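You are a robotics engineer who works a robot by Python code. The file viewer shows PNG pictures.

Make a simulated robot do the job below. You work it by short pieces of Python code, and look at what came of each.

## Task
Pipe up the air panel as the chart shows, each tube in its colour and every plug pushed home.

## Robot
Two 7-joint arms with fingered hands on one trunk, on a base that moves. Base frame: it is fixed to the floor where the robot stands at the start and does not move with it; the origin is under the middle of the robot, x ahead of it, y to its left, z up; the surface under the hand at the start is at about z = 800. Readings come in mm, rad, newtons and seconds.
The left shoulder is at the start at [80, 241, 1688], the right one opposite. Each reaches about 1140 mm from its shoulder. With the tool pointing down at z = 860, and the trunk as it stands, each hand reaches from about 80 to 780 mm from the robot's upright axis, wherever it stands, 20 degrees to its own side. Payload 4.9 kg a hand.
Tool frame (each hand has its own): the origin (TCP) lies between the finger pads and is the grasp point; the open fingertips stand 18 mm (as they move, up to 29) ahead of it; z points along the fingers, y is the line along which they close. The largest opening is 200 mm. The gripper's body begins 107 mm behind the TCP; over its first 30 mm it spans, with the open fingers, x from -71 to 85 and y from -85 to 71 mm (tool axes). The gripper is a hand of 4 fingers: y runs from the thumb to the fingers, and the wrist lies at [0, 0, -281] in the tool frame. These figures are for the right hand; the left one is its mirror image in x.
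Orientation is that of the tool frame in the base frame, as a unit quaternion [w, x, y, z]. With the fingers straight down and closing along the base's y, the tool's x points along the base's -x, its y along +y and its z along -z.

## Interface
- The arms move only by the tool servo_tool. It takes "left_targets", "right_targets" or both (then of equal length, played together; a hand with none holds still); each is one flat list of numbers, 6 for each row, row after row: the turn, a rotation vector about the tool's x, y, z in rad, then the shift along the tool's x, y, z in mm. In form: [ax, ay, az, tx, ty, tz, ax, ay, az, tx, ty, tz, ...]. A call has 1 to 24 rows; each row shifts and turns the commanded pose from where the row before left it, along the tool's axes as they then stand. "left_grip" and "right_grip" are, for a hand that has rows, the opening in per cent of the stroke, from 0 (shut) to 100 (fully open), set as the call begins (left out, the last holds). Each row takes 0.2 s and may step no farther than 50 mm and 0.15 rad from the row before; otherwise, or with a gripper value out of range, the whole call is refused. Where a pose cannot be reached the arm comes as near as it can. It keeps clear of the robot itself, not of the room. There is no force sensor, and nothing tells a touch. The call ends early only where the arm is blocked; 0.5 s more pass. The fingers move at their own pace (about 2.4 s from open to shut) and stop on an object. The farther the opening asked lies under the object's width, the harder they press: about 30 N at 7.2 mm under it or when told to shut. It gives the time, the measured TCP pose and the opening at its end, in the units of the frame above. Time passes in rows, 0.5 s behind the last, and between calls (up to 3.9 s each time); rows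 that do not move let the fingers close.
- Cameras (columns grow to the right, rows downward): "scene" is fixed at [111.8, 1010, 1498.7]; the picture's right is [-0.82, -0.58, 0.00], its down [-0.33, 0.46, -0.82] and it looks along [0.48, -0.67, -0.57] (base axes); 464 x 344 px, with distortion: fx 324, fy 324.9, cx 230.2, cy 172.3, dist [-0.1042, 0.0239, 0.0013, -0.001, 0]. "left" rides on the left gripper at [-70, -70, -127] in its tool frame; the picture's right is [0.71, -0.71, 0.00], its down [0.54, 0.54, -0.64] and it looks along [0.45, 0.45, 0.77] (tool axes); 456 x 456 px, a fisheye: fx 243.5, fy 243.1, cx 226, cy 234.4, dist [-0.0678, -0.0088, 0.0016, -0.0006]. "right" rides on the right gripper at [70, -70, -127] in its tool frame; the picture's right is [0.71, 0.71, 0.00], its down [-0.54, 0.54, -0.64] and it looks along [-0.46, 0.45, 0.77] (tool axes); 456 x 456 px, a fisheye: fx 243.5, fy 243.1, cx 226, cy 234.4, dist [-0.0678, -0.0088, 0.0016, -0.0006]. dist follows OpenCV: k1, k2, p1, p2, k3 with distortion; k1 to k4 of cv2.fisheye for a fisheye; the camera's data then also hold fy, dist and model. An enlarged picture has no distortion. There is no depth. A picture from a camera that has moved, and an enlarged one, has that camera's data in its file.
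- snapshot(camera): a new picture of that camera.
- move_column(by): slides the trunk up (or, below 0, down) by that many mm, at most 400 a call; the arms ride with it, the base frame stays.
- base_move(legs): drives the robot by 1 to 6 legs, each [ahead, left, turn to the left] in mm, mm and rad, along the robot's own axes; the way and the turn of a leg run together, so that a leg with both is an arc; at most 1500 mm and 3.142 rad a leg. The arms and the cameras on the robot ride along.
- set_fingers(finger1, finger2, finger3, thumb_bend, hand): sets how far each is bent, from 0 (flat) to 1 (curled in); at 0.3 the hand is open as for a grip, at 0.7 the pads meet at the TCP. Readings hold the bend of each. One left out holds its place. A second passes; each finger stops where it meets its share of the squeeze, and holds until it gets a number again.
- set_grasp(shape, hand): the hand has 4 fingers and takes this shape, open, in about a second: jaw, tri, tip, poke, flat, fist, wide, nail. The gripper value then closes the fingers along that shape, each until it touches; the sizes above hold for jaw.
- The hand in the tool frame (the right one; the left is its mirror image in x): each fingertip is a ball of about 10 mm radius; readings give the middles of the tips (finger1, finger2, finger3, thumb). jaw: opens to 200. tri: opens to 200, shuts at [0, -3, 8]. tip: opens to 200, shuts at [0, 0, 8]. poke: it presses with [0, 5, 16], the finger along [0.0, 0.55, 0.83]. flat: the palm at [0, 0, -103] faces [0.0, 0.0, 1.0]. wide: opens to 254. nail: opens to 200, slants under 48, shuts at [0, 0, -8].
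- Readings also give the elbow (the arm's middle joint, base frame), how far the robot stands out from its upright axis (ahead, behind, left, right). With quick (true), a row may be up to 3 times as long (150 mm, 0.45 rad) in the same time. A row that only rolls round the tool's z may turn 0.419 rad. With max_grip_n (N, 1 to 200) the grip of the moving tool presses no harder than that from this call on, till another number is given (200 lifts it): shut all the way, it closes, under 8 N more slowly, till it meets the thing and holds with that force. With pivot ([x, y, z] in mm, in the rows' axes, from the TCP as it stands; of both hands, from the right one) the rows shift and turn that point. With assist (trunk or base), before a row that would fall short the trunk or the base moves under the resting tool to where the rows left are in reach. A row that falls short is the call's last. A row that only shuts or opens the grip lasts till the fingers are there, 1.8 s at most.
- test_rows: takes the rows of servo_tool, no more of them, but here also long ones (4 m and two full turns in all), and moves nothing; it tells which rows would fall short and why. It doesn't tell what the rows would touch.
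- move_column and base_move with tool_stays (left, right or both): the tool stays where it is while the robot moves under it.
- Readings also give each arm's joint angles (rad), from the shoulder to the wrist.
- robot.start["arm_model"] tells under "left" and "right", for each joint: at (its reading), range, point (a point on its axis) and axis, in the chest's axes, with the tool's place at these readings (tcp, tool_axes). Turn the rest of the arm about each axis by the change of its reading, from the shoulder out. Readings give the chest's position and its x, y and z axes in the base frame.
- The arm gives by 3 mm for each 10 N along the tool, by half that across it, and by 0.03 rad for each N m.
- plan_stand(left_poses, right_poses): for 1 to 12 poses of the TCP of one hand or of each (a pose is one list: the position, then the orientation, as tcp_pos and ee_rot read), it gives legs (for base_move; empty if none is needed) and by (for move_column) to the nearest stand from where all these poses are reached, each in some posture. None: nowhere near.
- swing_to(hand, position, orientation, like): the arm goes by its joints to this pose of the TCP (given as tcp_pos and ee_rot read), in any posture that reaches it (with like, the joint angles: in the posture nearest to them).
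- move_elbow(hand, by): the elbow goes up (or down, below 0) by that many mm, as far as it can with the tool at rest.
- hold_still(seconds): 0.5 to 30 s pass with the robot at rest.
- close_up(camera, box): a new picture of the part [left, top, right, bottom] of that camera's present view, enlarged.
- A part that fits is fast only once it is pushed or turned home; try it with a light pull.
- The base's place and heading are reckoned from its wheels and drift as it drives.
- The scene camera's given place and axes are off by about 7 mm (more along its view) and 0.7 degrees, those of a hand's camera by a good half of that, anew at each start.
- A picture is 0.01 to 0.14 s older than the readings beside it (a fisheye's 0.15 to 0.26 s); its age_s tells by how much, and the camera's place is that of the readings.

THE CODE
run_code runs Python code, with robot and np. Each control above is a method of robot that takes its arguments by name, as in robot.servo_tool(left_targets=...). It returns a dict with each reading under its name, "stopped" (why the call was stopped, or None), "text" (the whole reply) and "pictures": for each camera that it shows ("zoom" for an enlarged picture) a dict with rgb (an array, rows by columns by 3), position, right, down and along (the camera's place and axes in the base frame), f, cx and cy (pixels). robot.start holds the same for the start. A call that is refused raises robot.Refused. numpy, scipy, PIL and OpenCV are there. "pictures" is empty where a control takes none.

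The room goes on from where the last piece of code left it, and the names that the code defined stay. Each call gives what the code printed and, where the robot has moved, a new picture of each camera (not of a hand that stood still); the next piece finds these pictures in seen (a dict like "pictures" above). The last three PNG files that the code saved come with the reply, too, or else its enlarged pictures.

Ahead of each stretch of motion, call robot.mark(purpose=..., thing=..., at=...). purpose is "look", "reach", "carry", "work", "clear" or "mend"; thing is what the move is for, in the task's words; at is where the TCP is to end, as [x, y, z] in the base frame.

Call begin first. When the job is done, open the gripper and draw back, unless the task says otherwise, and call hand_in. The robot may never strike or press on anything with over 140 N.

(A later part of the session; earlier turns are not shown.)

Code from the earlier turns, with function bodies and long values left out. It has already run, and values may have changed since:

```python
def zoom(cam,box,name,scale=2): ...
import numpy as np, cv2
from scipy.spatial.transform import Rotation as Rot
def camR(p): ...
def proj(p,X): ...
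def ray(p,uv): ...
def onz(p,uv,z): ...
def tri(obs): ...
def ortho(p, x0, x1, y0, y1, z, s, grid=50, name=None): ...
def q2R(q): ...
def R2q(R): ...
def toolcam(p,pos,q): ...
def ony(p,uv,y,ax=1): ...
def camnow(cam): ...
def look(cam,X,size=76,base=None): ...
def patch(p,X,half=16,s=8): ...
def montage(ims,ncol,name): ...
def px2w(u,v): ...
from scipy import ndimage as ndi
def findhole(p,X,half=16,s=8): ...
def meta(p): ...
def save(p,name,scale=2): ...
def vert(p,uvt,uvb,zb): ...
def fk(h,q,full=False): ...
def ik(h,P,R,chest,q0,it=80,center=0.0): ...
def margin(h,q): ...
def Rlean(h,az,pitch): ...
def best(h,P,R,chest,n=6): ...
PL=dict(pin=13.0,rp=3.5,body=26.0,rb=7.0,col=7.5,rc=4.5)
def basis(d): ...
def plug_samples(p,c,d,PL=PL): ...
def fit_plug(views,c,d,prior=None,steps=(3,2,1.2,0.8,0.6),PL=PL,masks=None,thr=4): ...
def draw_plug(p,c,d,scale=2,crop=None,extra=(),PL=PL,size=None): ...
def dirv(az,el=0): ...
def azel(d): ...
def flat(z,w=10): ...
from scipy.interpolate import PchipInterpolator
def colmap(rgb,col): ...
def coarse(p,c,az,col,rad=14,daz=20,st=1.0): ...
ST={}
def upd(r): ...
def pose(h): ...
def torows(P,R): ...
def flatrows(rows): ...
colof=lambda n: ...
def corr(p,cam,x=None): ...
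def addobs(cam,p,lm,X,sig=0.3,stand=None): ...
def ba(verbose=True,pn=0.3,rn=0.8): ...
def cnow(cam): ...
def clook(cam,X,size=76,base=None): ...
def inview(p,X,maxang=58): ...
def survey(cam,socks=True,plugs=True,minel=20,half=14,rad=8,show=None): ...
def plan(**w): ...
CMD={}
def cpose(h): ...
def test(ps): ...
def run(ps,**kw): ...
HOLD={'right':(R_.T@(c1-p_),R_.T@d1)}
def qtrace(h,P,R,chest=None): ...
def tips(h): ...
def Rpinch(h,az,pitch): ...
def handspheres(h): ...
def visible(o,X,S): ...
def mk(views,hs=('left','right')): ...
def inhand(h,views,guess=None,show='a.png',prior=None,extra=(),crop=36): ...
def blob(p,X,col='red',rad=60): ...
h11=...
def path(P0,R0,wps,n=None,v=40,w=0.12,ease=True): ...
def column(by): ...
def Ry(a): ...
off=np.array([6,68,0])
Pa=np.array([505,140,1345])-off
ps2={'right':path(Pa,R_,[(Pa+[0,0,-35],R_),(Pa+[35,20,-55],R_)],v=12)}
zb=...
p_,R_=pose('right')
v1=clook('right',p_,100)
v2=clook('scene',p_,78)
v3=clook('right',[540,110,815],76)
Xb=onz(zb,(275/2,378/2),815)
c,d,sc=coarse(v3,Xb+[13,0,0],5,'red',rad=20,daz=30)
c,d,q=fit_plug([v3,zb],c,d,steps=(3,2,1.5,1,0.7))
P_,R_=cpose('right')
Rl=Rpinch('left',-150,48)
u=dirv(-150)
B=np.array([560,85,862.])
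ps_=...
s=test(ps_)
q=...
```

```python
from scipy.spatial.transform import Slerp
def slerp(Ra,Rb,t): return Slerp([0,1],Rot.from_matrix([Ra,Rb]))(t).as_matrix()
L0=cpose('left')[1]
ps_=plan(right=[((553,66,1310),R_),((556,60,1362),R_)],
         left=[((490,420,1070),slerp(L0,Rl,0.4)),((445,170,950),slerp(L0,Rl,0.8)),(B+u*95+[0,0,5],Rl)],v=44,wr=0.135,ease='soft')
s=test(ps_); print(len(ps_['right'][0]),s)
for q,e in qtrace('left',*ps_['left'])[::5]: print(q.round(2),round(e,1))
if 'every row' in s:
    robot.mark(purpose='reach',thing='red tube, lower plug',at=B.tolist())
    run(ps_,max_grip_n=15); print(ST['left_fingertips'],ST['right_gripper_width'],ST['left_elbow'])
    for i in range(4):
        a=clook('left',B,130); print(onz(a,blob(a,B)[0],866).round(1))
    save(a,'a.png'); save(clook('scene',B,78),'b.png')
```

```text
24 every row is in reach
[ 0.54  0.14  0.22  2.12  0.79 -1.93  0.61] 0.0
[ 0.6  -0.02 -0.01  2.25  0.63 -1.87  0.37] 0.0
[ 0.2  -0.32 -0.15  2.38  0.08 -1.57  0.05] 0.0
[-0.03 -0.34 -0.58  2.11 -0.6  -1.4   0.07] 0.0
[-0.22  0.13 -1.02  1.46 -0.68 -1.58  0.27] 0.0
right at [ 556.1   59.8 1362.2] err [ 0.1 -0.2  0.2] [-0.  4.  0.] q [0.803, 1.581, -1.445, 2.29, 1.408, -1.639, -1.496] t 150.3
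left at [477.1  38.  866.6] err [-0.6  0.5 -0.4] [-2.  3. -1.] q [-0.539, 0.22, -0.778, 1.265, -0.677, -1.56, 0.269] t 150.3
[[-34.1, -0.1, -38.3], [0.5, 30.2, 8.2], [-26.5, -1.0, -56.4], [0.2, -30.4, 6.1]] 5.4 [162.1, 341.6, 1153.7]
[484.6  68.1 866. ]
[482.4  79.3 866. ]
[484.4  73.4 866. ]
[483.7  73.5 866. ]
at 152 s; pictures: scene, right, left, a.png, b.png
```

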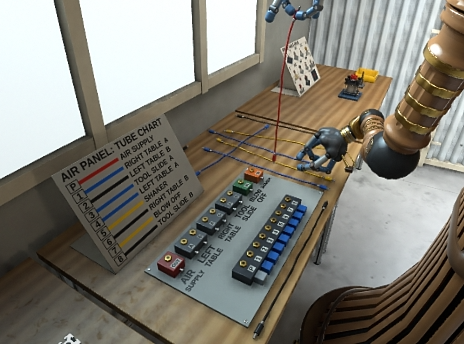

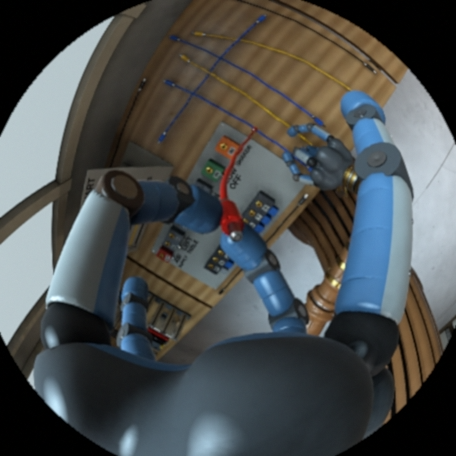

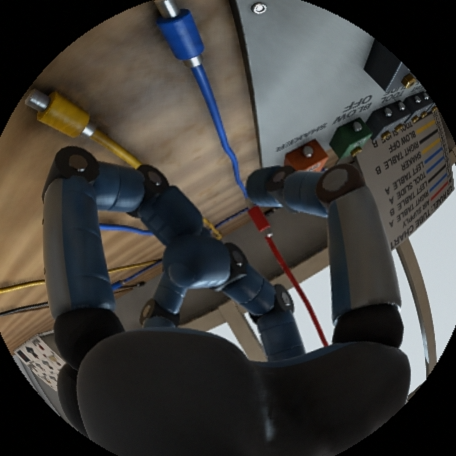

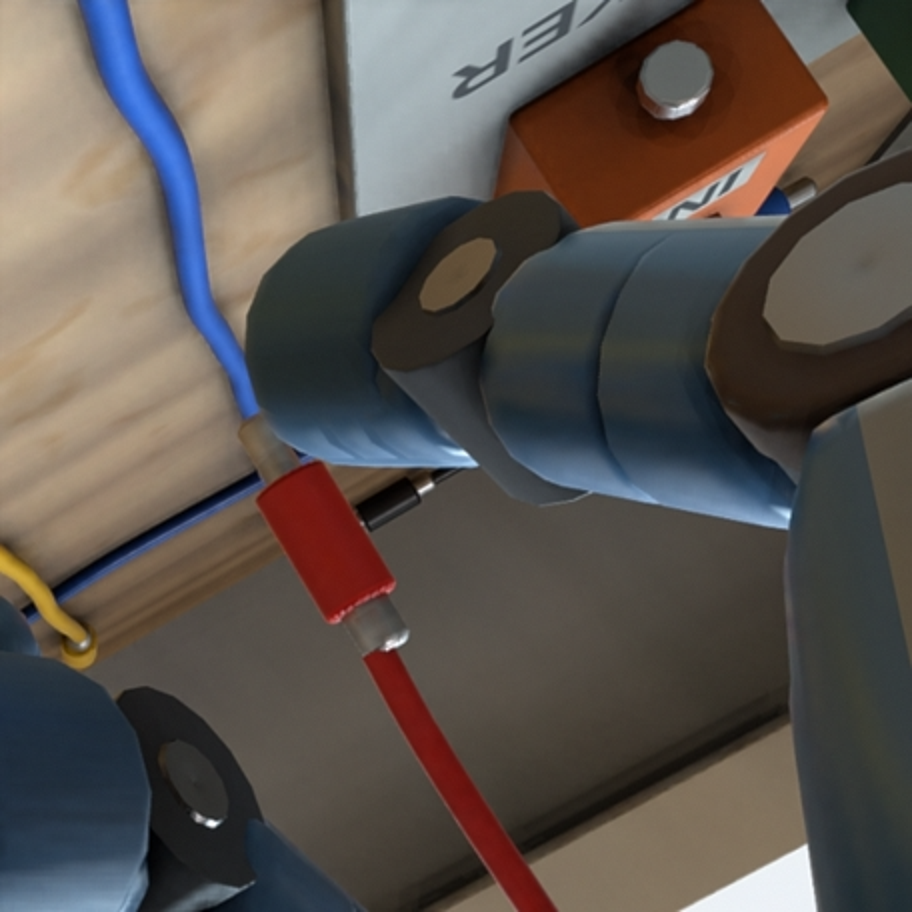

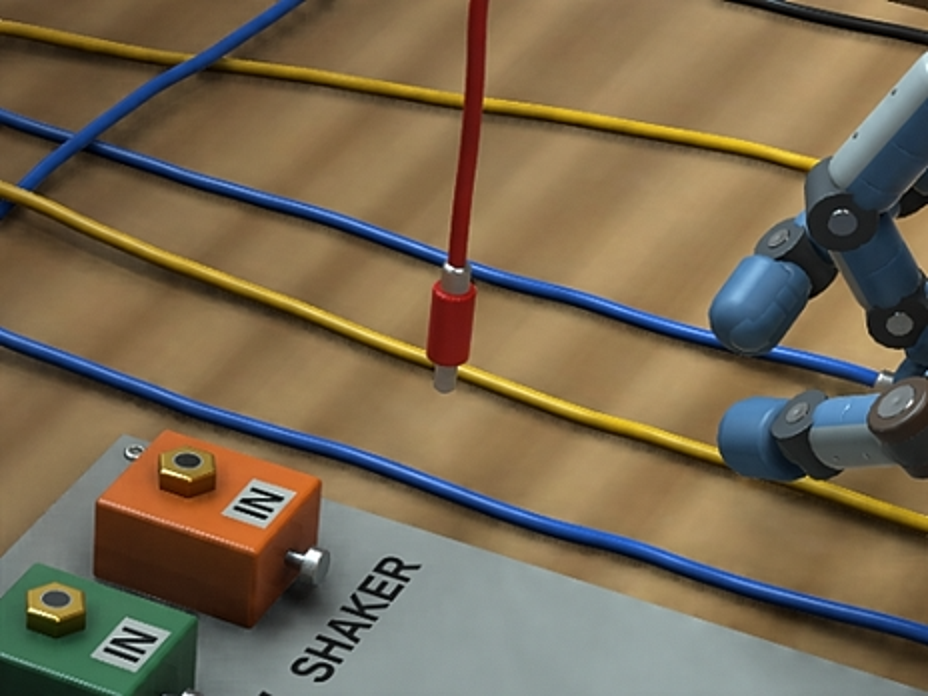

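```python
h12=r'''
def blob(p,X,col='red',rad=45):
    m=(colmap(p['rgb'],col)>0).astype(np.uint8); m=cv2.morphologyEx(m,cv2.MORPH_CLOSE,np.ones((3,3),np.uint8)); dt=cv2.distanceTransform(m,cv2.DIST_L2,5)
    u=proj(p,X); ppm=np.linalg.norm(proj(p,X+camR(p)[0])-u)
    yy,xx=np.mgrid[:m.shape[0],:m.shape[1]]; dt[np.hypot(xx-u[0],yy-u[1])>rad*ppm]=0
    if dt.max()<4*ppm: return None,0
    w=dt>dt.max()*0.7; lab,n=ndi.label(w); w=lab==lab.flat[np.argmax(dt)]
    return np.array([xx[w].mean(),yy[w].mean()]),dt.max()/ppm
def watch(X,col,cams,n=5,sizes=None,rad=45):
    bs={c:cnow(c) for c in cams}; U={c:[] for c in cams}; last={}
    for i in range(n):
        for c in cams:
            sz=78 if c=='scene' else int(np.clip(243*110/np.linalg.norm(X-bs[c]['position']),76,200))
            p=clook(c,X,sz,bs[c]); u,r_=blob(p,X,col,rad); last[c]=p
            if u is not None: U[c].append(u)
    Y,e=tri([(last[c],np.mean(U[c],0)) for c in cams if U[c]])
    for c in cams:
        p=last[c]; D=np.linalg.norm(Y-p['position'])
        print(c,[np.round((ray(p,u)*D+p['position']-Y),0).astype(int).tolist() for u in U[c]])
    print('mean',Y.round(1),e); return Y,last
'''
open('helper.py','a').write(h12); exec(h12)
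Y,last=watch(np.array([570,75,862.]),'red',['scene','left'],8)
p_,R_=pose('right'); v1=clook('right',p_,100); v2=clook('scene',p_,78)
montage([v1['rgb'],v2['rgb']],2,'a.png')
```

```text
scene [[0, 0, 0], [0, 0, 0], [0, 0, 0], [0, 0, 0], [0, 0, 0], [0, 0, 0], [0, 0, 0], [0, 0, 0]]
left [[0, 0, 0], [0, 0, 0], [0, 0, 0], [0, 0, 0], [0, 0, 0], [0, 0, 0], [0, 0, 0], [0, 0, 0]]
mean [573.6  70.1 859.8] [0.47, 0.47]
at 152 s; pictures: a.png
```

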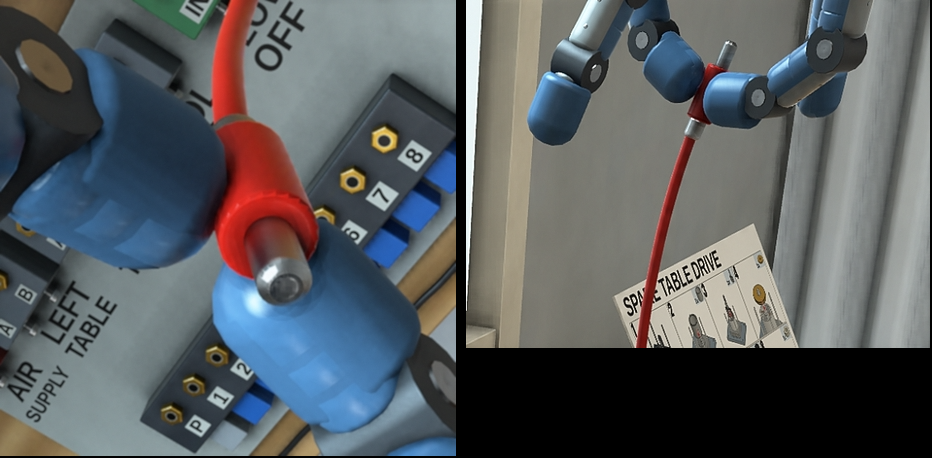

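```python
bs={c:cnow(c) for c in ('scene','left')}
for i in range(6):
    upd(robot.hold_still(seconds=0.5))
    a=clook('scene',Y,78,bs['scene']); b=clook('left',Y,120,bs['left'])
    X,e=tri([(a,blob(a,Y)[0]),(b,blob(b,Y)[0])]); print(ST['time'],X.round(1),e)
```

```text
152.6 [575.5  70.  859. ] [0.9, 0.9]
153.1 [575.3  70.5 859.3] [0.84, 0.84]
153.6 [575.3  70.5 859.2] [0.86, 0.86]
154.1 [575.3  70.5 859.2] [0.85, 0.85]
154.6 [575.3  70.5 859.3] [0.85, 0.85]
155.1 [575.3  70.5 859.3] [0.84, 0.84]
at 155 s; pictures: scene, 603_zoom.png, 605_zoom.png, 606_zoom.png
```

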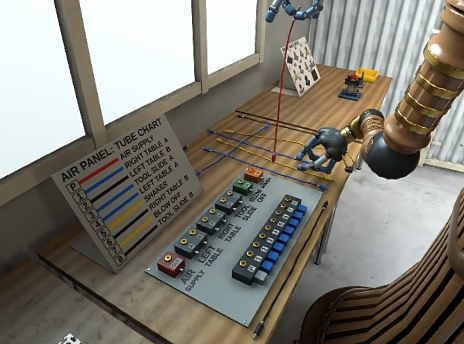

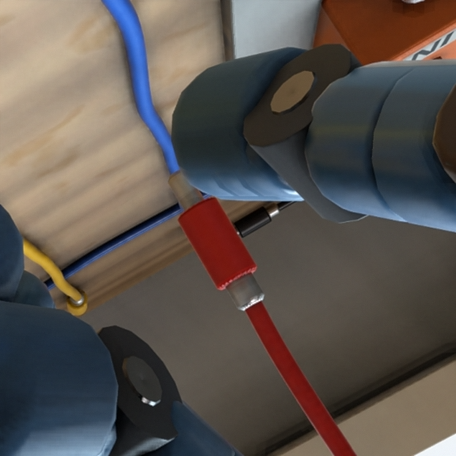

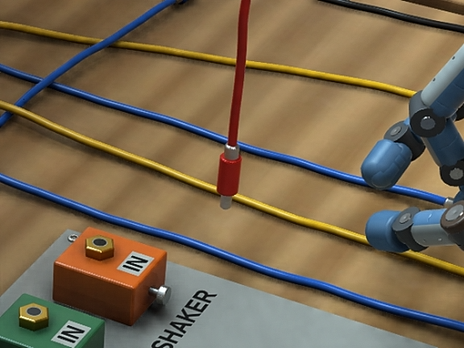

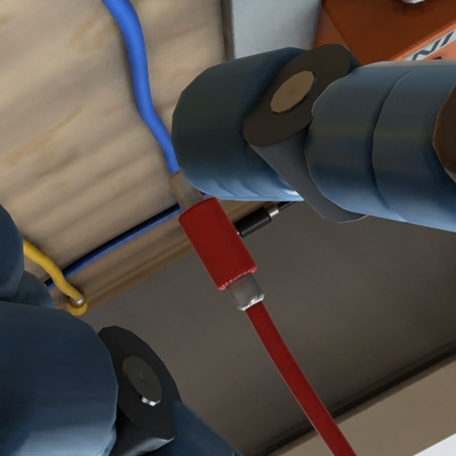

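```python
c,d,q=fit_plug([a,b],X+[0,0,-13],[0,0,-1.],steps=(3,2,1.5,1,0.7),masks=mk([a,b])); print(c,d.round(3),q)
G=np.array([0,0,6.])
Gw=c-17*d; Pg=Gw-Rl@G
robot.mark(purpose='reach',thing='red tube, lower plug',at=Pg.tolist())
ps_=plan(left=[(Pg+u*40,Rl),(Pg,Rl)],v=18); print(test(ps_)); run(ps_)
upd(robot.hold_still(seconds=0.5))
p_,R_=pose('left'); VV=[clook('left',Gw,110),clook('scene',Gw,78)]
ct,dt=inhand('left',VV,(R_.T@(c-p_),R_.T@d)); print(ST['left_fingertips'])
```

```text
[575.53640964  70.07547825 848.04971609] [ 0.017 -0.005 -1.   ] (177, 198, 0.17)
every row is in reach
left at [569.8  70.1 867.6] err [-1.3  1.7 -1.4] [-2.  3. -1.] q [-0.429, 0.265, -0.728, 1.211, -0.672, -1.426, 0.164] t 156.9
plug [575.7  69.9 847. ] (-161.6, -89.7) (174, 175, 0.09) tool [-12.    1.2  17.8] [-0.744 -0.059  0.666] grip s 16.2 offline [-0.3  2.2 -0.2] tipdist 60.6
[[-34.1, -0.1, -38.3], [0.5, 30.2, 8.2], [-26.5, -1.0, -56.4], [0.2, -30.4, 6.1]]
at 158 s; pictures: scene, left, a.png
```

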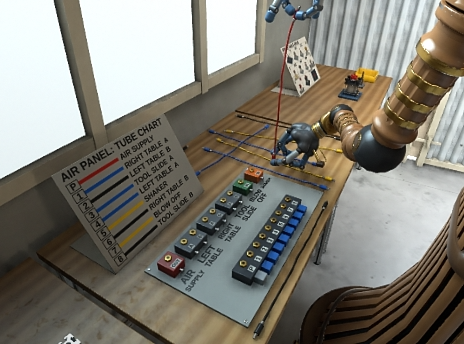

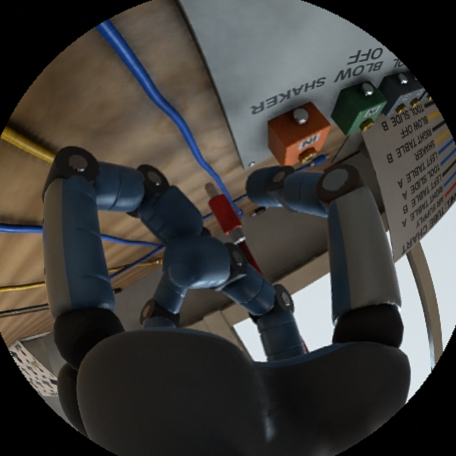

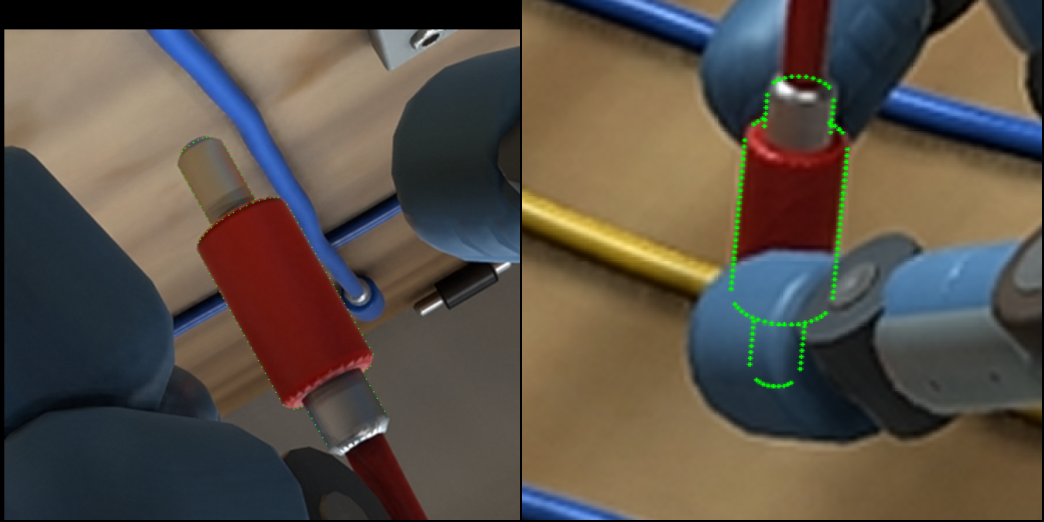

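```python
P_,R_=cpose('left')
run(plan(left=[(P_+R_@[0,0,1.5]+R_@[0,1,0],R_)]),max_grip_n=20)
upd(robot.set_fingers(finger2=0.675,thumb_bend=0.645,hand='left')); print(ST['left_fingertips'],ST['left_bend'])
upd(robot.set_fingers(finger2=0.76,thumb_bend=0.72,hand='left')); print(ST['left_fingertips'],ST['left_bend'])
for i in range(2):
    upd(robot.hold_still(seconds=0.7)); print(ST['left_fingertips'],ST['left_bend'],ST['right_gripper_width'])
p_,R_=pose('left'); VV=[clook('left',Gw,110),clook('scene',Gw,78)]
HOLD['left']=inhand('left',VV)
```

```text
left at [572.5  69.2 867.8] err [-0.1  1.3 -0.3] [-1.  1.  2.] q [-0.431, 0.271, -0.728, 1.201, -0.67, -1.422, 0.168] t 158.0
[[-34.1, -0.1, -38.3], [-0.3, 17.3, 9.4], [-26.5, -1.0, -56.4], [0.1, -19.3, 3.0]] [0.75, 0.67, 1.0, 0.65]
[[-34.1, -0.1, -38.3], [-1.8, 11.9, 6.4], [-26.5, -1.0, -56.4], [0.9, -11.9, 9.6]] [0.75, 0.7, 1.0, 0.73]
[[-34.1, -0.1, -38.3], [-0.8, 11.2, 5.4], [-26.5, -1.0, -56.4], [-0.9, -12.2, 9.1]] [0.75, 0.71, 1.0, 0.7] 5.4
[[-34.1, -0.1, -38.3], [-0.5, 16.1, 7.7], [-26.5, -1.0, -56.4], [0.3, -7.5, 8.3]] [0.75, 0.67, 1.0, 0.74] 5.4
plug [584.6  68.1 843.4] (138.8, -84.8) (126, 127, 0.07) tool [-11.3   4.9  24.4] [-0.758 -0.141  0.637] grip s 18.8 offline [3.1 3.2 4.3] tipdist 23.6
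at 162 s; pictures: scene, left, a.png
```

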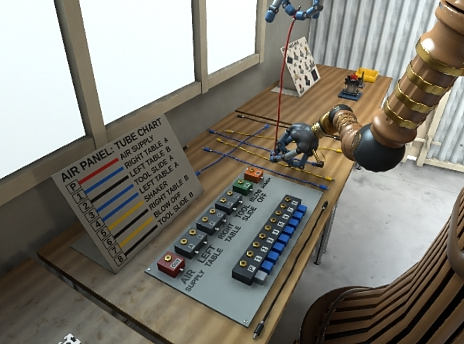

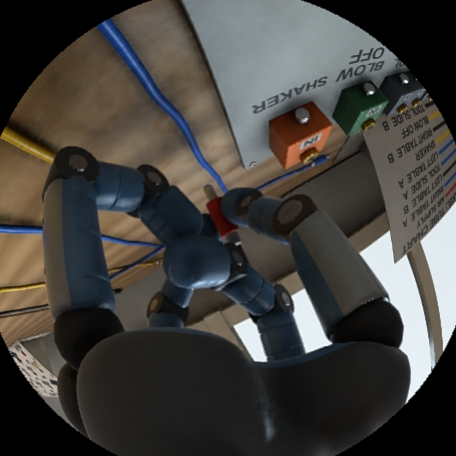

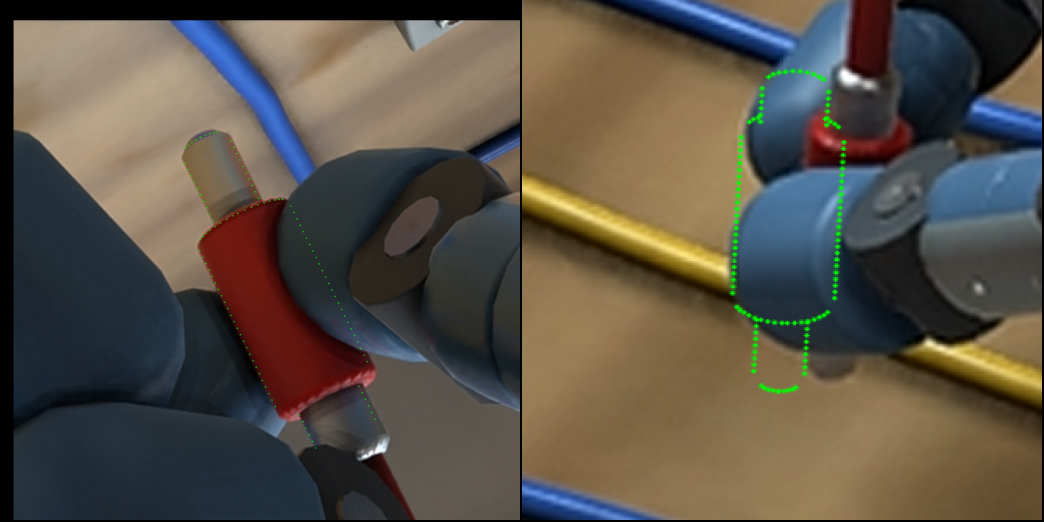

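```python
def pinchprior(h,w=1.0):
    T=tips(h); mid=T.mean(0); yl=(T[0]-T[1])/np.linalg.norm(T[0]-T[1])
    def f(c,d):
        v=c-mid; v=v-d*(v@d); return [w*(v@yl)/0.4,w*(d@yl)/0.04]
    return f
mid=np.mean(np.array(ST['left_fingertips'])[[1,3]],0); d0=np.array([-0.744,0,0.668])
HOLD['left']=inhand('left',VV,(mid+16*d0,d0),prior=pinchprior('left'))
_=inhand('left',VV[:1],(mid+16*d0,d0),prior=pinchprior('left'),show=None)
_=inhand('left',VV,(mid+16*d0,d0),show=None)
```

```text
plug [578.3  68.2 845.9] (68.1, -86.6) (123, 124, 0.05) tool [-13.1   2.2  18.4] [-0.708 -0.097  0.699] grip s 16.7 offline [-1.2 -0.5 -1.3] tipdist 23.6
plug [578.2  68.2 845.9] (69.7, -86.6) (90, 90, 0.05) tool [-13.2   2.1  18.3] [-0.709 -0.098  0.698] grip s 16.7 offline [-1.2 -0.5 -1.3] tipdist 23.6
plug [577.7  68.2 846.1] (66.7, -86.5) (124, 124, 0.05) tool [-13.3   1.9  17.9] [-0.706 -0.097  0.701] grip s 16.5 offline [-1.6 -0.8 -1.7] tipdist 23.6
at 162 s; pictures: a.png
```

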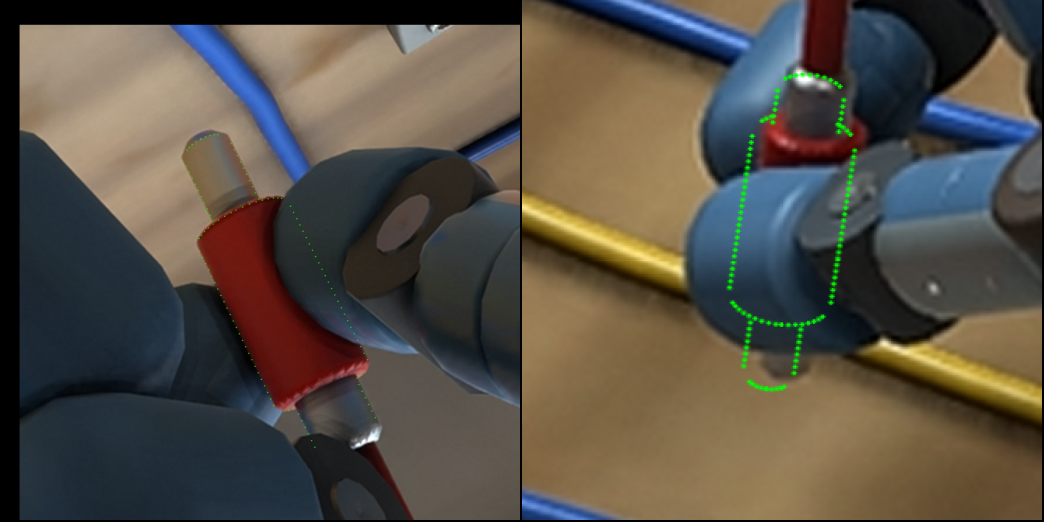

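```python
def edge_res(p,c,d,PL=PL,rng=0.7,mask=None):
    g=cv2.GaussianBlur(p['rgb'].astype(np.float32),(0,0),0.7); S=plug_samples(p,c,d,PL); out={}
    for s,r_,n,t,k in S:
        X=c+d*s+n*r_
        if mask is not None and not mask(X[None],None,None)[0]: continue
        dirn=n if k<3 else d*(1 if k in(3,5) else -1)
        if k>=3 and abs(n@(p['position']-X))/np.linalg.norm(p['position']-X)<0.6: continue
        ts=np.linspace(-rng,rng,29); U=proj(p,X+ts[:,None]*dirn).astype(np.float32)
        I=cv2.remap(g,U[None,:,0],U[None,:,1],cv2.INTER_LINEAR)[0]; t_=I.sum(-1,keepdims=True)+40; F=np.concatenate([I/t_*250,np.log(t_)*35],-1)
        gr=np.linalg.norm(F[4:]-F[:-4],axis=1)
        if gr.max()<3: continue
        w=np.maximum(gr-0.6*gr.max(),0); key=(k,int(np.sign(np.cross(d,p['position']-c)@n)) if k<3 else 0)
        out.setdefault(key,[]).append((w*ts[2:-2]).sum()/w.sum())
    return {k:(round(float(np.median(v)),2),len(v)) for k,v in out.items()}
c0=np.array([575.54,70.08,848.05]); d0=np.array([0.01,-0.005,-1])
ca,da,q=fit_plug([a],c0,d0,steps=(2,1,0.7,0.5),prior=lambda c,d:[(np.linalg.norm(c-a['position'])-np.linalg.norm(c0-a['position']))*10,d[0]*100,d[1]*100]); print(ca,q)
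cb,db,q=fit_plug([b],c0,d0,steps=(2,1,0.7,0.5),prior=lambda c,d:[(np.linalg.norm(c-b['position'])-np.linalg.norm(c0-b['position']))*30,d[0]*100,d[1]*100],masks=None); print(cb,q)
cc,e=tri([(a,proj(a,ca)),(b,proj(b,cb))]); print(cc,e)
cb,db,q=fit_plug([b],cb,db,steps=(1,0.7,0.5),prior=lambda c,d:[(np.linalg.norm(c-b['position'])-np.linalg.norm(cc-b['position']))*30,d[0]*100,d[1]*100]); print(cb,db,q)
print(edge_res(b,cb,db)); print(edge_res(a,ca,da))
cf,df,q=fit_plug([b],cb,db,steps=(1,0.7,0.5)); print('free depth',cf,df,q)
```

```text
[575.58121605  69.9481931  848.2602096 ] (120, 120, 0.1)
[575.50541128  70.11766332 847.87776595] (95, 96, 0.1)
[575.5516099   70.01618892 848.05741088] [0.21, 0.21]
[575.50996382  70.1069096  847.88242486] [-0.00360367 -0.00297692 -0.99998908] (95, 96, 0.11)
{(0, 1): (-0.11, 7), (0, -1): (0.13, 6), (1, 1): (-0.36, 25), (1, -1): (-0.29, 25), (3, 0): (0.03, 13), (5, 0): (0.18, 8)}
{(0, 1): (0.23, 3), (0, -1): (0.17, 5), (1, 1): (-0.35, 25), (1, -1): (-0.41, 25), (2, 1): (-0.18, 5), (2, -1): (0.34, 6), (3, 0): (0.03, 11), (6, 0): (-0.38, 1)}
free depth [585.10117746  71.24575108 845.5597098 ] [-0.08956297 -0.01295226 -0.99589694] (119, 119, 0.06)
at 162 s; pictures: none, as the robot has not moved
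```

```python
def unroll(p,c,d,s0=-42,s1=18,w=11,sc=14):
    v=p['position']-c; e=np.cross(d,v); e/=np.linalg.norm(e)
    ss=np.arange(s0,s1,1/sc); ww=np.arange(-w,w,1/sc); X=c+ss[None,:,None]*d+ww[:,None,None]*e
    U=proj(p,X).astype(np.float32); im=cv2.remap(p['rgb'],U[...,0],U[...,1],cv2.INTER_CUBIC)
    for s in range(s0,s1,1): cv2.line(im,(int((s-s0)*sc),0),(int((s-s0)*sc),18 if s%5==0 else 7),(255,255,255),1)
    for s in range(-40,s1,5): cv2.putText(im,str(s),(int((s-s0)*sc)-8,32),0,0.4,(255,255,255),1)
    for x in range(-w,w): cv2.line(im,(0,int((x+w)*sc)),(18 if x%5==0 else 7,int((x+w)*sc)),(255,255,255),1)
    return im
montage([unroll(b,cb,db),unroll(VV[0],*fit_plug(VV[:1],[577,68.2,846.2],[0,0,-1.],prior=pinchprior('left'),masks=mk(VV[:1]),PL=dict(PL,rb=6.68))[:2])],1,'a.png')
```

```text
at 162 s; pictures: a.png
```

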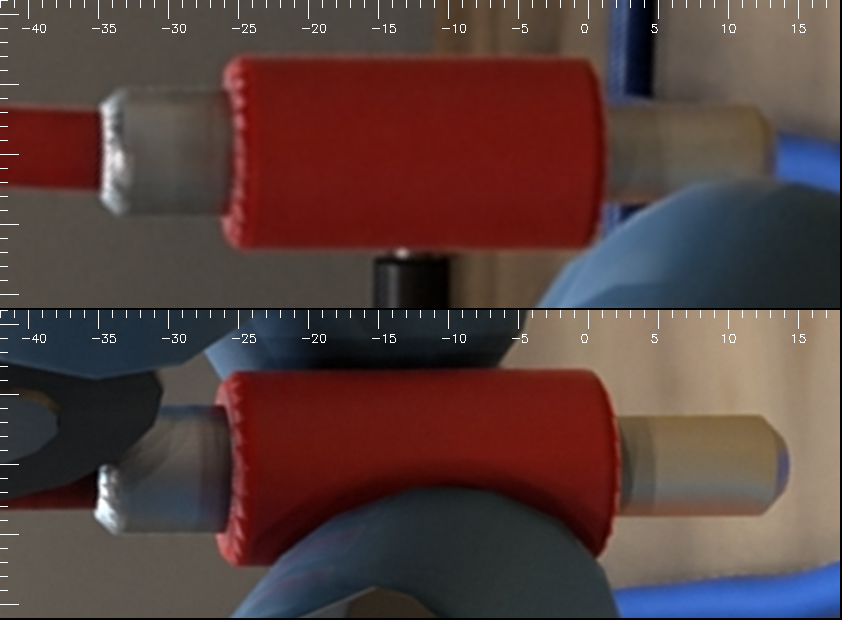

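```python
PL.update(rb=6.72,col=8.5,rc=4.45)
_=inhand('left',VV[:1],(mid+16*d0l,d0l),show=None) if 'd0l' in dir() else None
d0l=np.array([-0.744,0,0.668])
_=inhand('left',VV[:1],(mid+16*d0l,d0l),show=None)
HOLD['left']=inhand('left',VV,(mid+16*d0l,d0l),prior=pinchprior('left',0.5))
P_,R_=cpose('right'); print(P_,R_.round(2))
Rdown=Rlean('right',-92,0)
ps_=plan(left=[((560,200,930),Rpinch('left',-150,48)),((545,300,1060),Rpinch('left',-160,45)),((535,290,1150),Rpinch('left',-165,42))],
         right=[((560,-10,1300),R_),((555,-70,1130),slerp(R_,Rdown,0.6)),((545,-100,900),Rdown)],v=30,ease='soft')
print(len(ps_['left'][0]),test(ps_))
print(np.linalg.norm(ps_['left'][0]-ps_['right'][0],axis=1).round(0))
print((ps_['left'][0]-ps_['right'][0])[::3].round(0))
```

```text
plug [575.1  68.2 846.7] (63.9, -86.4) (90, 90, 0.06) tool [-14.3   0.8  15.7] [-0.705 -0.096  0.703] grip s 15.8 offline [-3.1 -1.9 -3.4] tipdist 23.6
plug [579.4  68.1 845.4] (55.9, -85.7) (121, 121, 0.07) tool [-12.9   2.7  19.4] [-0.693 -0.095  0.714] grip s 17.2 offline [-0.9  0.1 -0.8] tipdist 23.6
[ 556.   60. 1362.] [[-0.17 -0.95  0.25]
 [-0.98  0.17  0.  ]
 [-0.04 -0.24 -0.97]]
23 every row is in reach
[494. 491. 483. 473. 460. 445. 426. 408. 391. 376. 365. 360. 361. 366.
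 375. 386. 397. 411. 427. 441. 452. 459. 463.]
[[  17.    8. -494.]
 [  13.   58. -469.]
 [   6.  163. -394.]
 [   1.  255. -276.]
 [  -2.  334. -137.]
 [  -5.  386.   12.]
 [  -8.  396.  159.]
 [ -10.  391.  241.]]
at 162 s; pictures: scene, a.png
```

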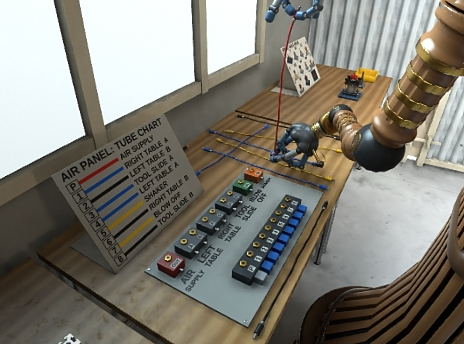

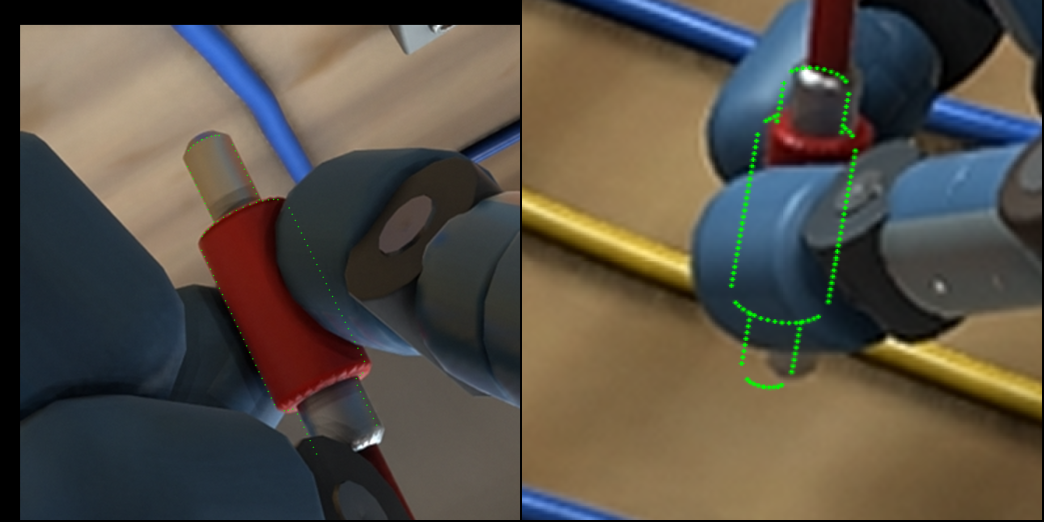

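```python
HOLD['left']=(np.array([-14.3,0.8,15.7]),np.array([-0.705,-0.096,0.703]))
ps_=plan(left=[((560,200,930),Rpinch('left',-150,48)),((545,290,1050),Rpinch('left',-160,45)),((535,265,1105),Rpinch('left',-165,42))],
         right=[((560,-10,1300),R_),((555,-70,1110),slerp(R_,Rdown,0.6)),((545,-105,850),Rdown)],v=28,ease='soft')
s=test(ps_); print(len(ps_['left'][0]),s,np.linalg.norm(ps_['left'][0]-ps_['right'][0],axis=1).round(0))
if 'every row' in s:
    robot.mark(purpose='carry',thing='red tube (lay its stiff end down to take it anew pin-down)',at=[545,-105,815])
    run(ps_); print(ST['left_fingertips'],ST['right_fingertips'])
    p_,R_=pose('right'); v1=clook('right',p_,110); v2=clook('scene',p_,100); p2,_=pose('left'); v3=clook('left',p2,130); v4=clook('scene',(p_+p2)/2,200)
    montage([v1['rgb'],v2['rgb'],v3['rgb'],v4['rgb']],2,'a.png')
```

```text
26 every row is in reach [494. 491. 485. 476. 464. 450. 432. 414. 396. 379. 364. 351. 343. 339.
 341. 347. 358. 371. 385. 400. 414. 425. 434. 442. 447. 449.]
left at [556.7 232.6 958.1] err [0.5 0.  0.7] [6. 0. 8.] q [-0.143, -0.154, -0.525, 1.815, -0.799, -1.255, -0.394] t 165.6
right at [ 554.5  -70.7 1111.8] err [-0.5 -0.9  0.5] [ 3. -1. -4.] q [1.091, 1.312, -1.899, 2.114, 1.086, -1.382, -1.941] t 165.6
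left at [ 535.7  265.3 1104.8] err [ 0.7  0.3 -0.2] [ 5. -1.  1.] q [-0.12, -0.208, -0.419, 2.285, -0.501, -1.459, -0.949] t 168.6
right at [ 545.6 -105.4  850.3] err [ 0.6 -0.4  0.3] [-1.  4.  1.] q [1.019, 1.061, -2.166, 1.595, 0.965, -1.077, -2.215] t 168.6
[[-34.1, -0.1, -38.3], [-0.9, 10.8, 6.0], [-26.5, -1.0, -56.4], [0.2, -4.2, 3.7]] [[116.2, 0.0, 6.7], [0.1, 6.6, -7.3], [-115.9, -0.1, 7.2], [-0.4, -5.8, -8.5]]
at 169 s; pictures: scene, right, left, a.png
```

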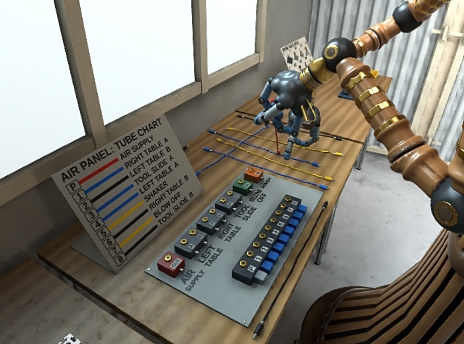

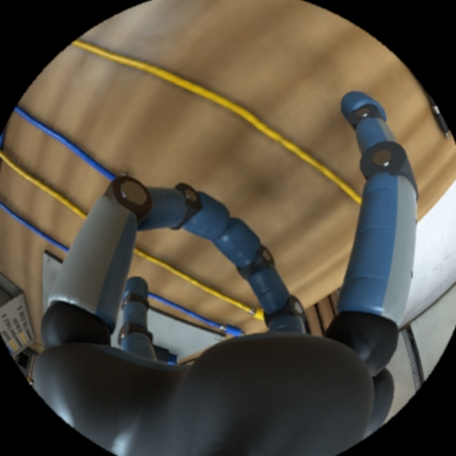

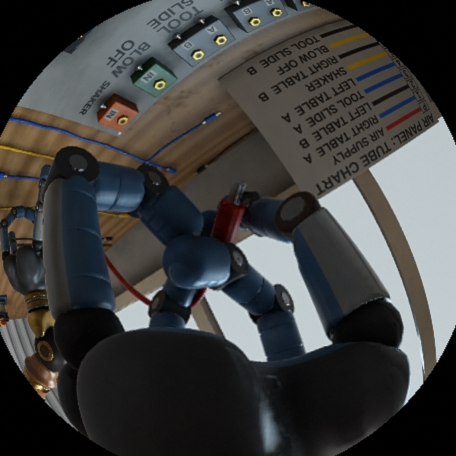

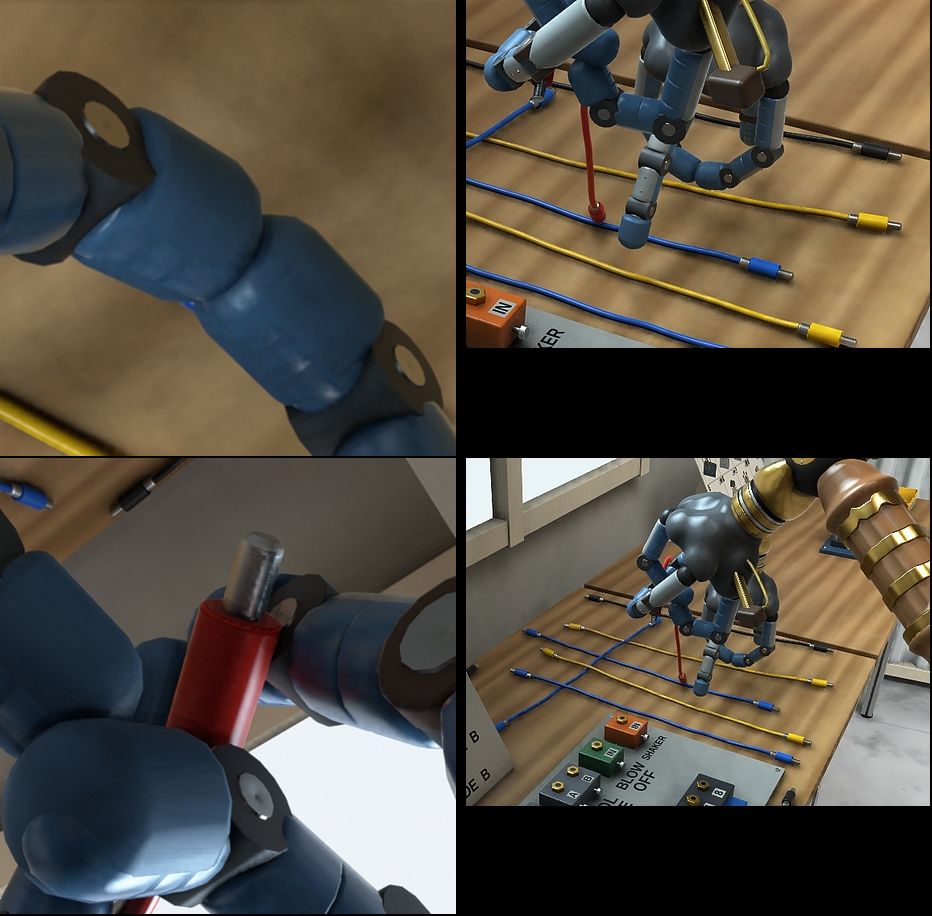

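```python
p_,R_=pose('left'); vs=clook('scene',p_+[0,0,10],78); vl=clook('left',p_,130); vr=cnow('right'); print(inview(vr,p_,65))
out=[]
for al in (0,15,30):
  for zt in (0,8):
    d0=np.array([-np.sin(np.radians(al)),0,np.cos(np.radians(al))]); 
    dirs=toolcam(vl,ST['left_tcp_pos'],ST['left_ee_rot'])
    X0=dirs['position']+ray(dirs,(240,152))*(138+zt)
    c1,d1,q=fit_plug([vl],p_+R_@X0,R_@d0,steps=(4,3,2,1.5,1,0.7,0.5),masks=mk([vl])); out.append((q[0],c1,d1)); print((R_.T@(c1-p_)).round(1),(R_.T@d1).round(2),q)
_,c1,d1=max(out,key=lambda t:t[0])
vr=clook('right',p_,90)
montage([draw_plug(v,c1,d1,3,60,size=560) for v in (vl,vs,vr)]+[cv2.resize(clook('scene',[610,-45,830],78)['rgb'],(560,420))],2,'a.png')
```

```text
False
[-20.2 -21.6 -18.8] [-0.11 -0.42  0.9 ] (67, 69, 0.07)
[-16.6 -18.  -13.3] [0.24 0.09 0.97] (67, 73, 0.12)
[-16.8 -16.3  -9. ] [-0.31  0.06  0.95] (40, 45, 0.1)
[-17.6 -17.2 -10.8] [-0.3   0.08  0.95] (42, 46, 0.13)
[-25.4 -25.2 -33.2] [0.04 0.31 0.95] (41, 42, 0.11)
[-17.7 -17.3 -11. ] [-0.29  0.07  0.95] (38, 41, 0.09)
at 169 s; pictures: a.png
```

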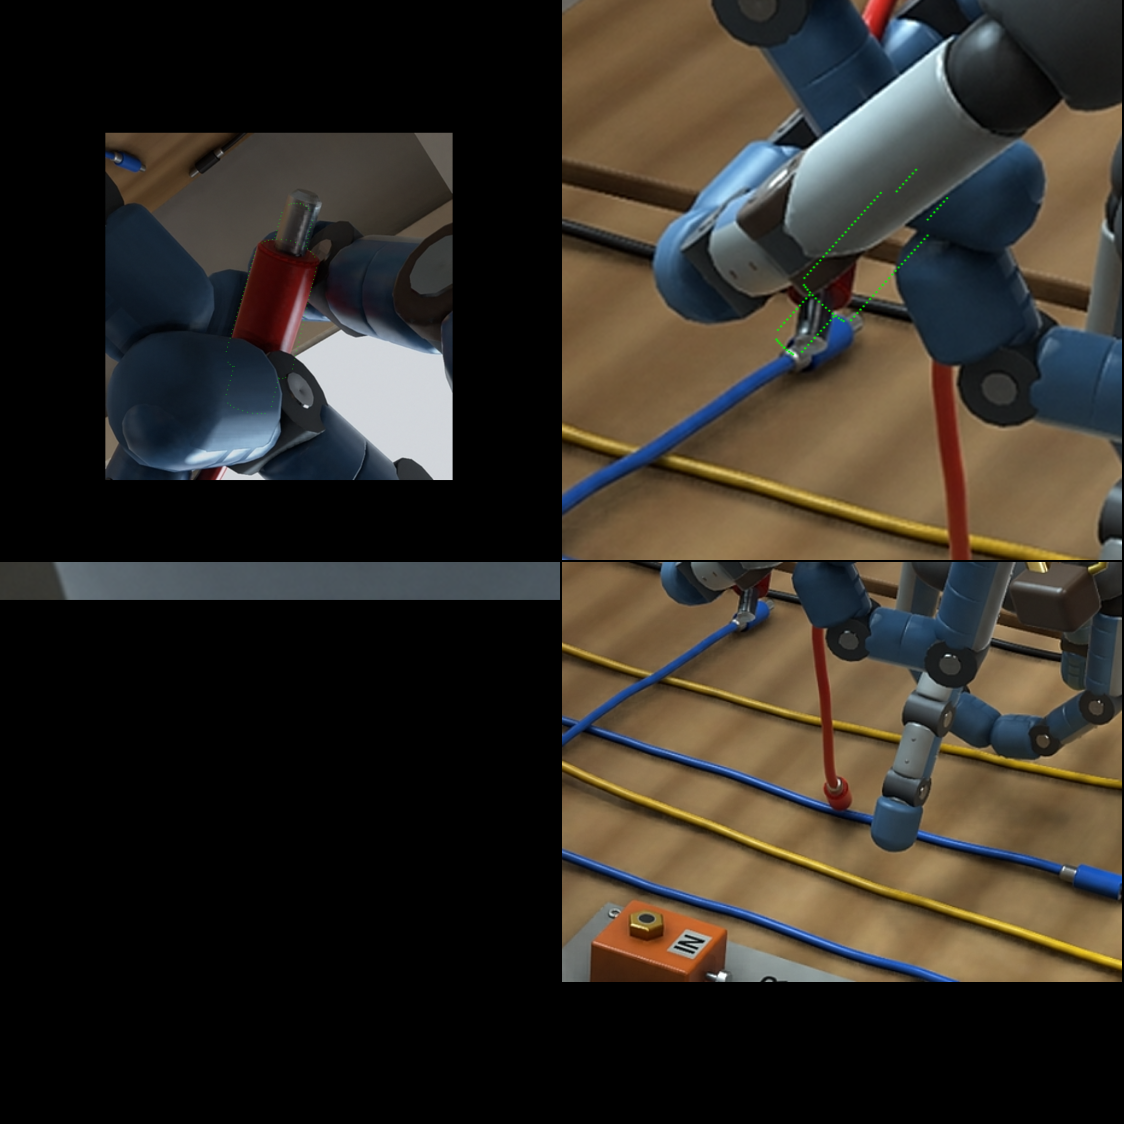

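```python
robot.mark(purpose='mend',thing='red tube (lay the slipped end on the plate)',at=[500,370,850])
ps_=plan(right=[((520,-130,930),Rlean('right',-105,10))],v=25); print(test(ps_)); run(ps_,right_grip=40,max_grip_n=8)
upd(robot.set_grasp(shape='poke',hand='right'))
Rw=Rpinch('right',-150,48)
ps_=plan(left=[((520,320,1000),Rpinch('left',-170,30)),((500,365,850),Rpinch('left',-175,12))],right=[((490,-130,905),Rw)],v=22,ease='soft'); s=test(ps_); print(s)
if 'every row' in s:
    run(ps_,max_grip_n=8); print(ST['right_fingertips'],ST['left_fingertips'])
    upd(robot.set_fingers(finger2=0.55,thumb_bend=0.60,hand='right'))
    p_,R_=pose('left'); v3=clook('left',p_,150); v4=clook('scene',p_,100); v5=clook('scene',[560,150,830],200)
    montage([v3['rgb'],v4['rgb'],v5['rgb']],2,'a.png')
```

```text
every row is in reach
right at [ 519.7 -129.8  929.8] err [-0.3  0.2 -0.2] [-4.  4.  6.] q [1.276, 1.131, -2.131, 1.824, 1.059, -1.056, -2.133] t 170.3
every row is in reach
left at [500.7 365.8 850.2] err [0.7 0.8 0.2] [ 1. -3.  5.] q [0.019, -0.188, -0.115, 1.819, 0.026, -1.407, -1.398] t 176.2
right at [ 491.8 -129.6  904.1] err [ 1.8  0.4 -0.9] [ 0. -2.  4.] q [1.787, 1.018, -2.442, 1.826, 0.993, -0.22, -1.859] t 176.2
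[[34.3, -0.2, -37.8], [0.1, 34.1, -38.7], [-34.2, 0.7, -38.4], [0.5, 0.4, 7.8]] [[-34.1, -0.1, -38.3], [-0.9, 10.8, 6.0], [-26.5, -1.0, -56.4], [0.2, -4.2, 3.7]]
at 179 s; pictures: scene, right, left, a.png
```

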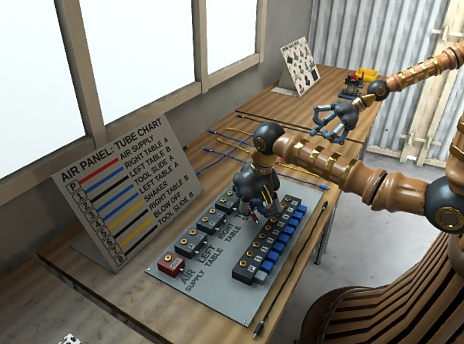

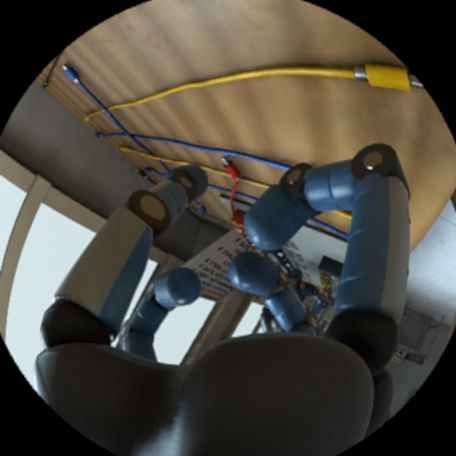

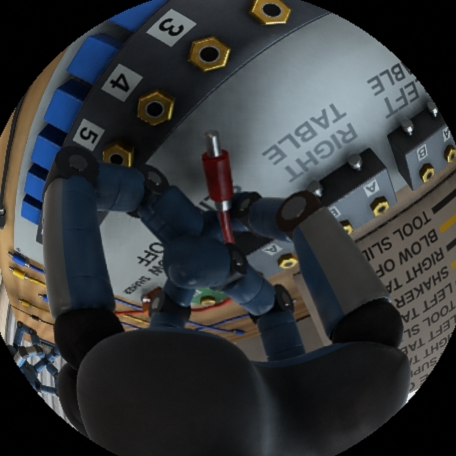

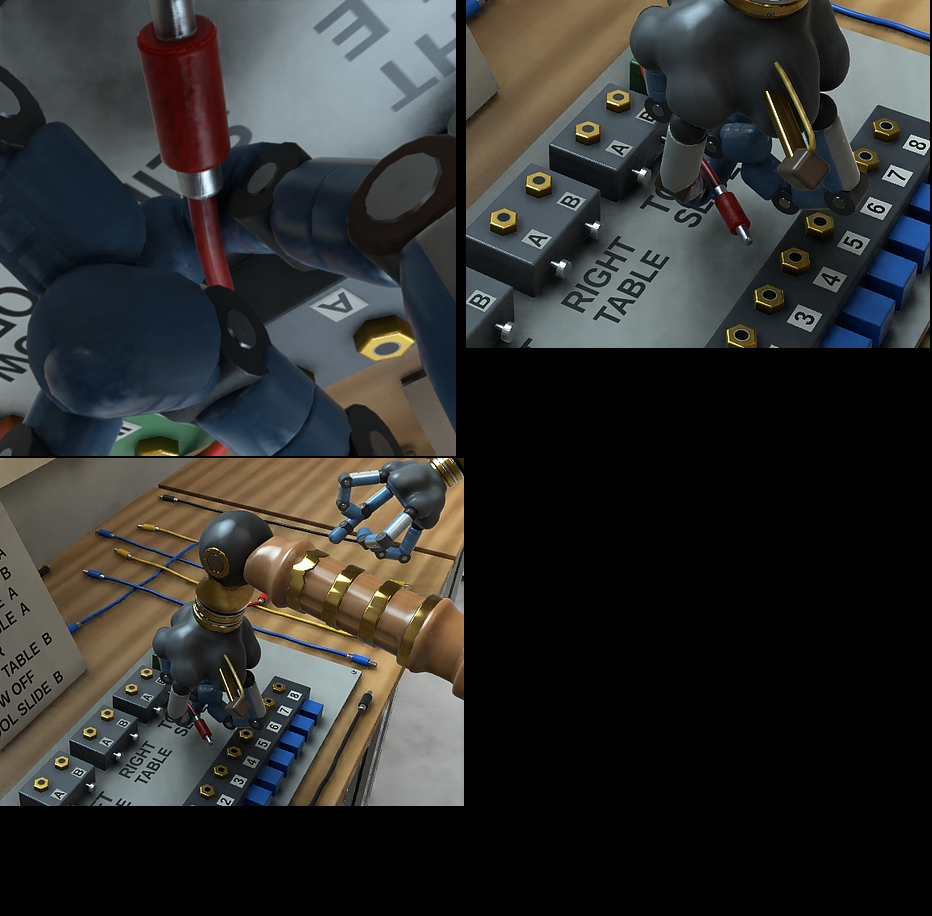

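```python
X,e=tri([(v3,(183,100)),(v4,(733-466,210))]); X2,e2=tri([(v3,(203,185)),(v4,(719-466,191))]); print(X,e,X2,e2)
d0=(X-X2)/np.linalg.norm(X-X2); vl=clook('left',X,130); vs=clook('scene',X,78)
cB,dB,q=fit_plug([vl,vs],X+13*d0,d0,steps=(3,2,1.5,1,0.7,0.5)); print(cB,azel(dB),q)
vr=clook('right',[620,0,815],90); 
montage([draw_plug(vl,cB,dB,3,60,size=456),draw_plug(vs,cB,dB,3,60,size=456),vr['rgb'],zoom('left',[100,260,300,360],'x.png')['rgb']],2,'a.png')
upd(robot.set_fingers(finger3=1.0,hand='right')); print(ST['right_fingertips'])
```

```text
[463.23001409 385.02958494 851.96572721] [1.15, 1.15] [481.67853187 373.84613493 852.0669844 ] [0.18, 0.18]
[454.14813314 391.58904099 847.88739877] (146.6, -5.8) (197, 207, 0.08)
[[34.3, -0.2, -37.8], [-0.6, 21.0, -24.6], [-27.9, 0.4, -35.3], [0.1, -43.9, 20.3]]
at 180 s; pictures: scene, right, x.png, a.png
```

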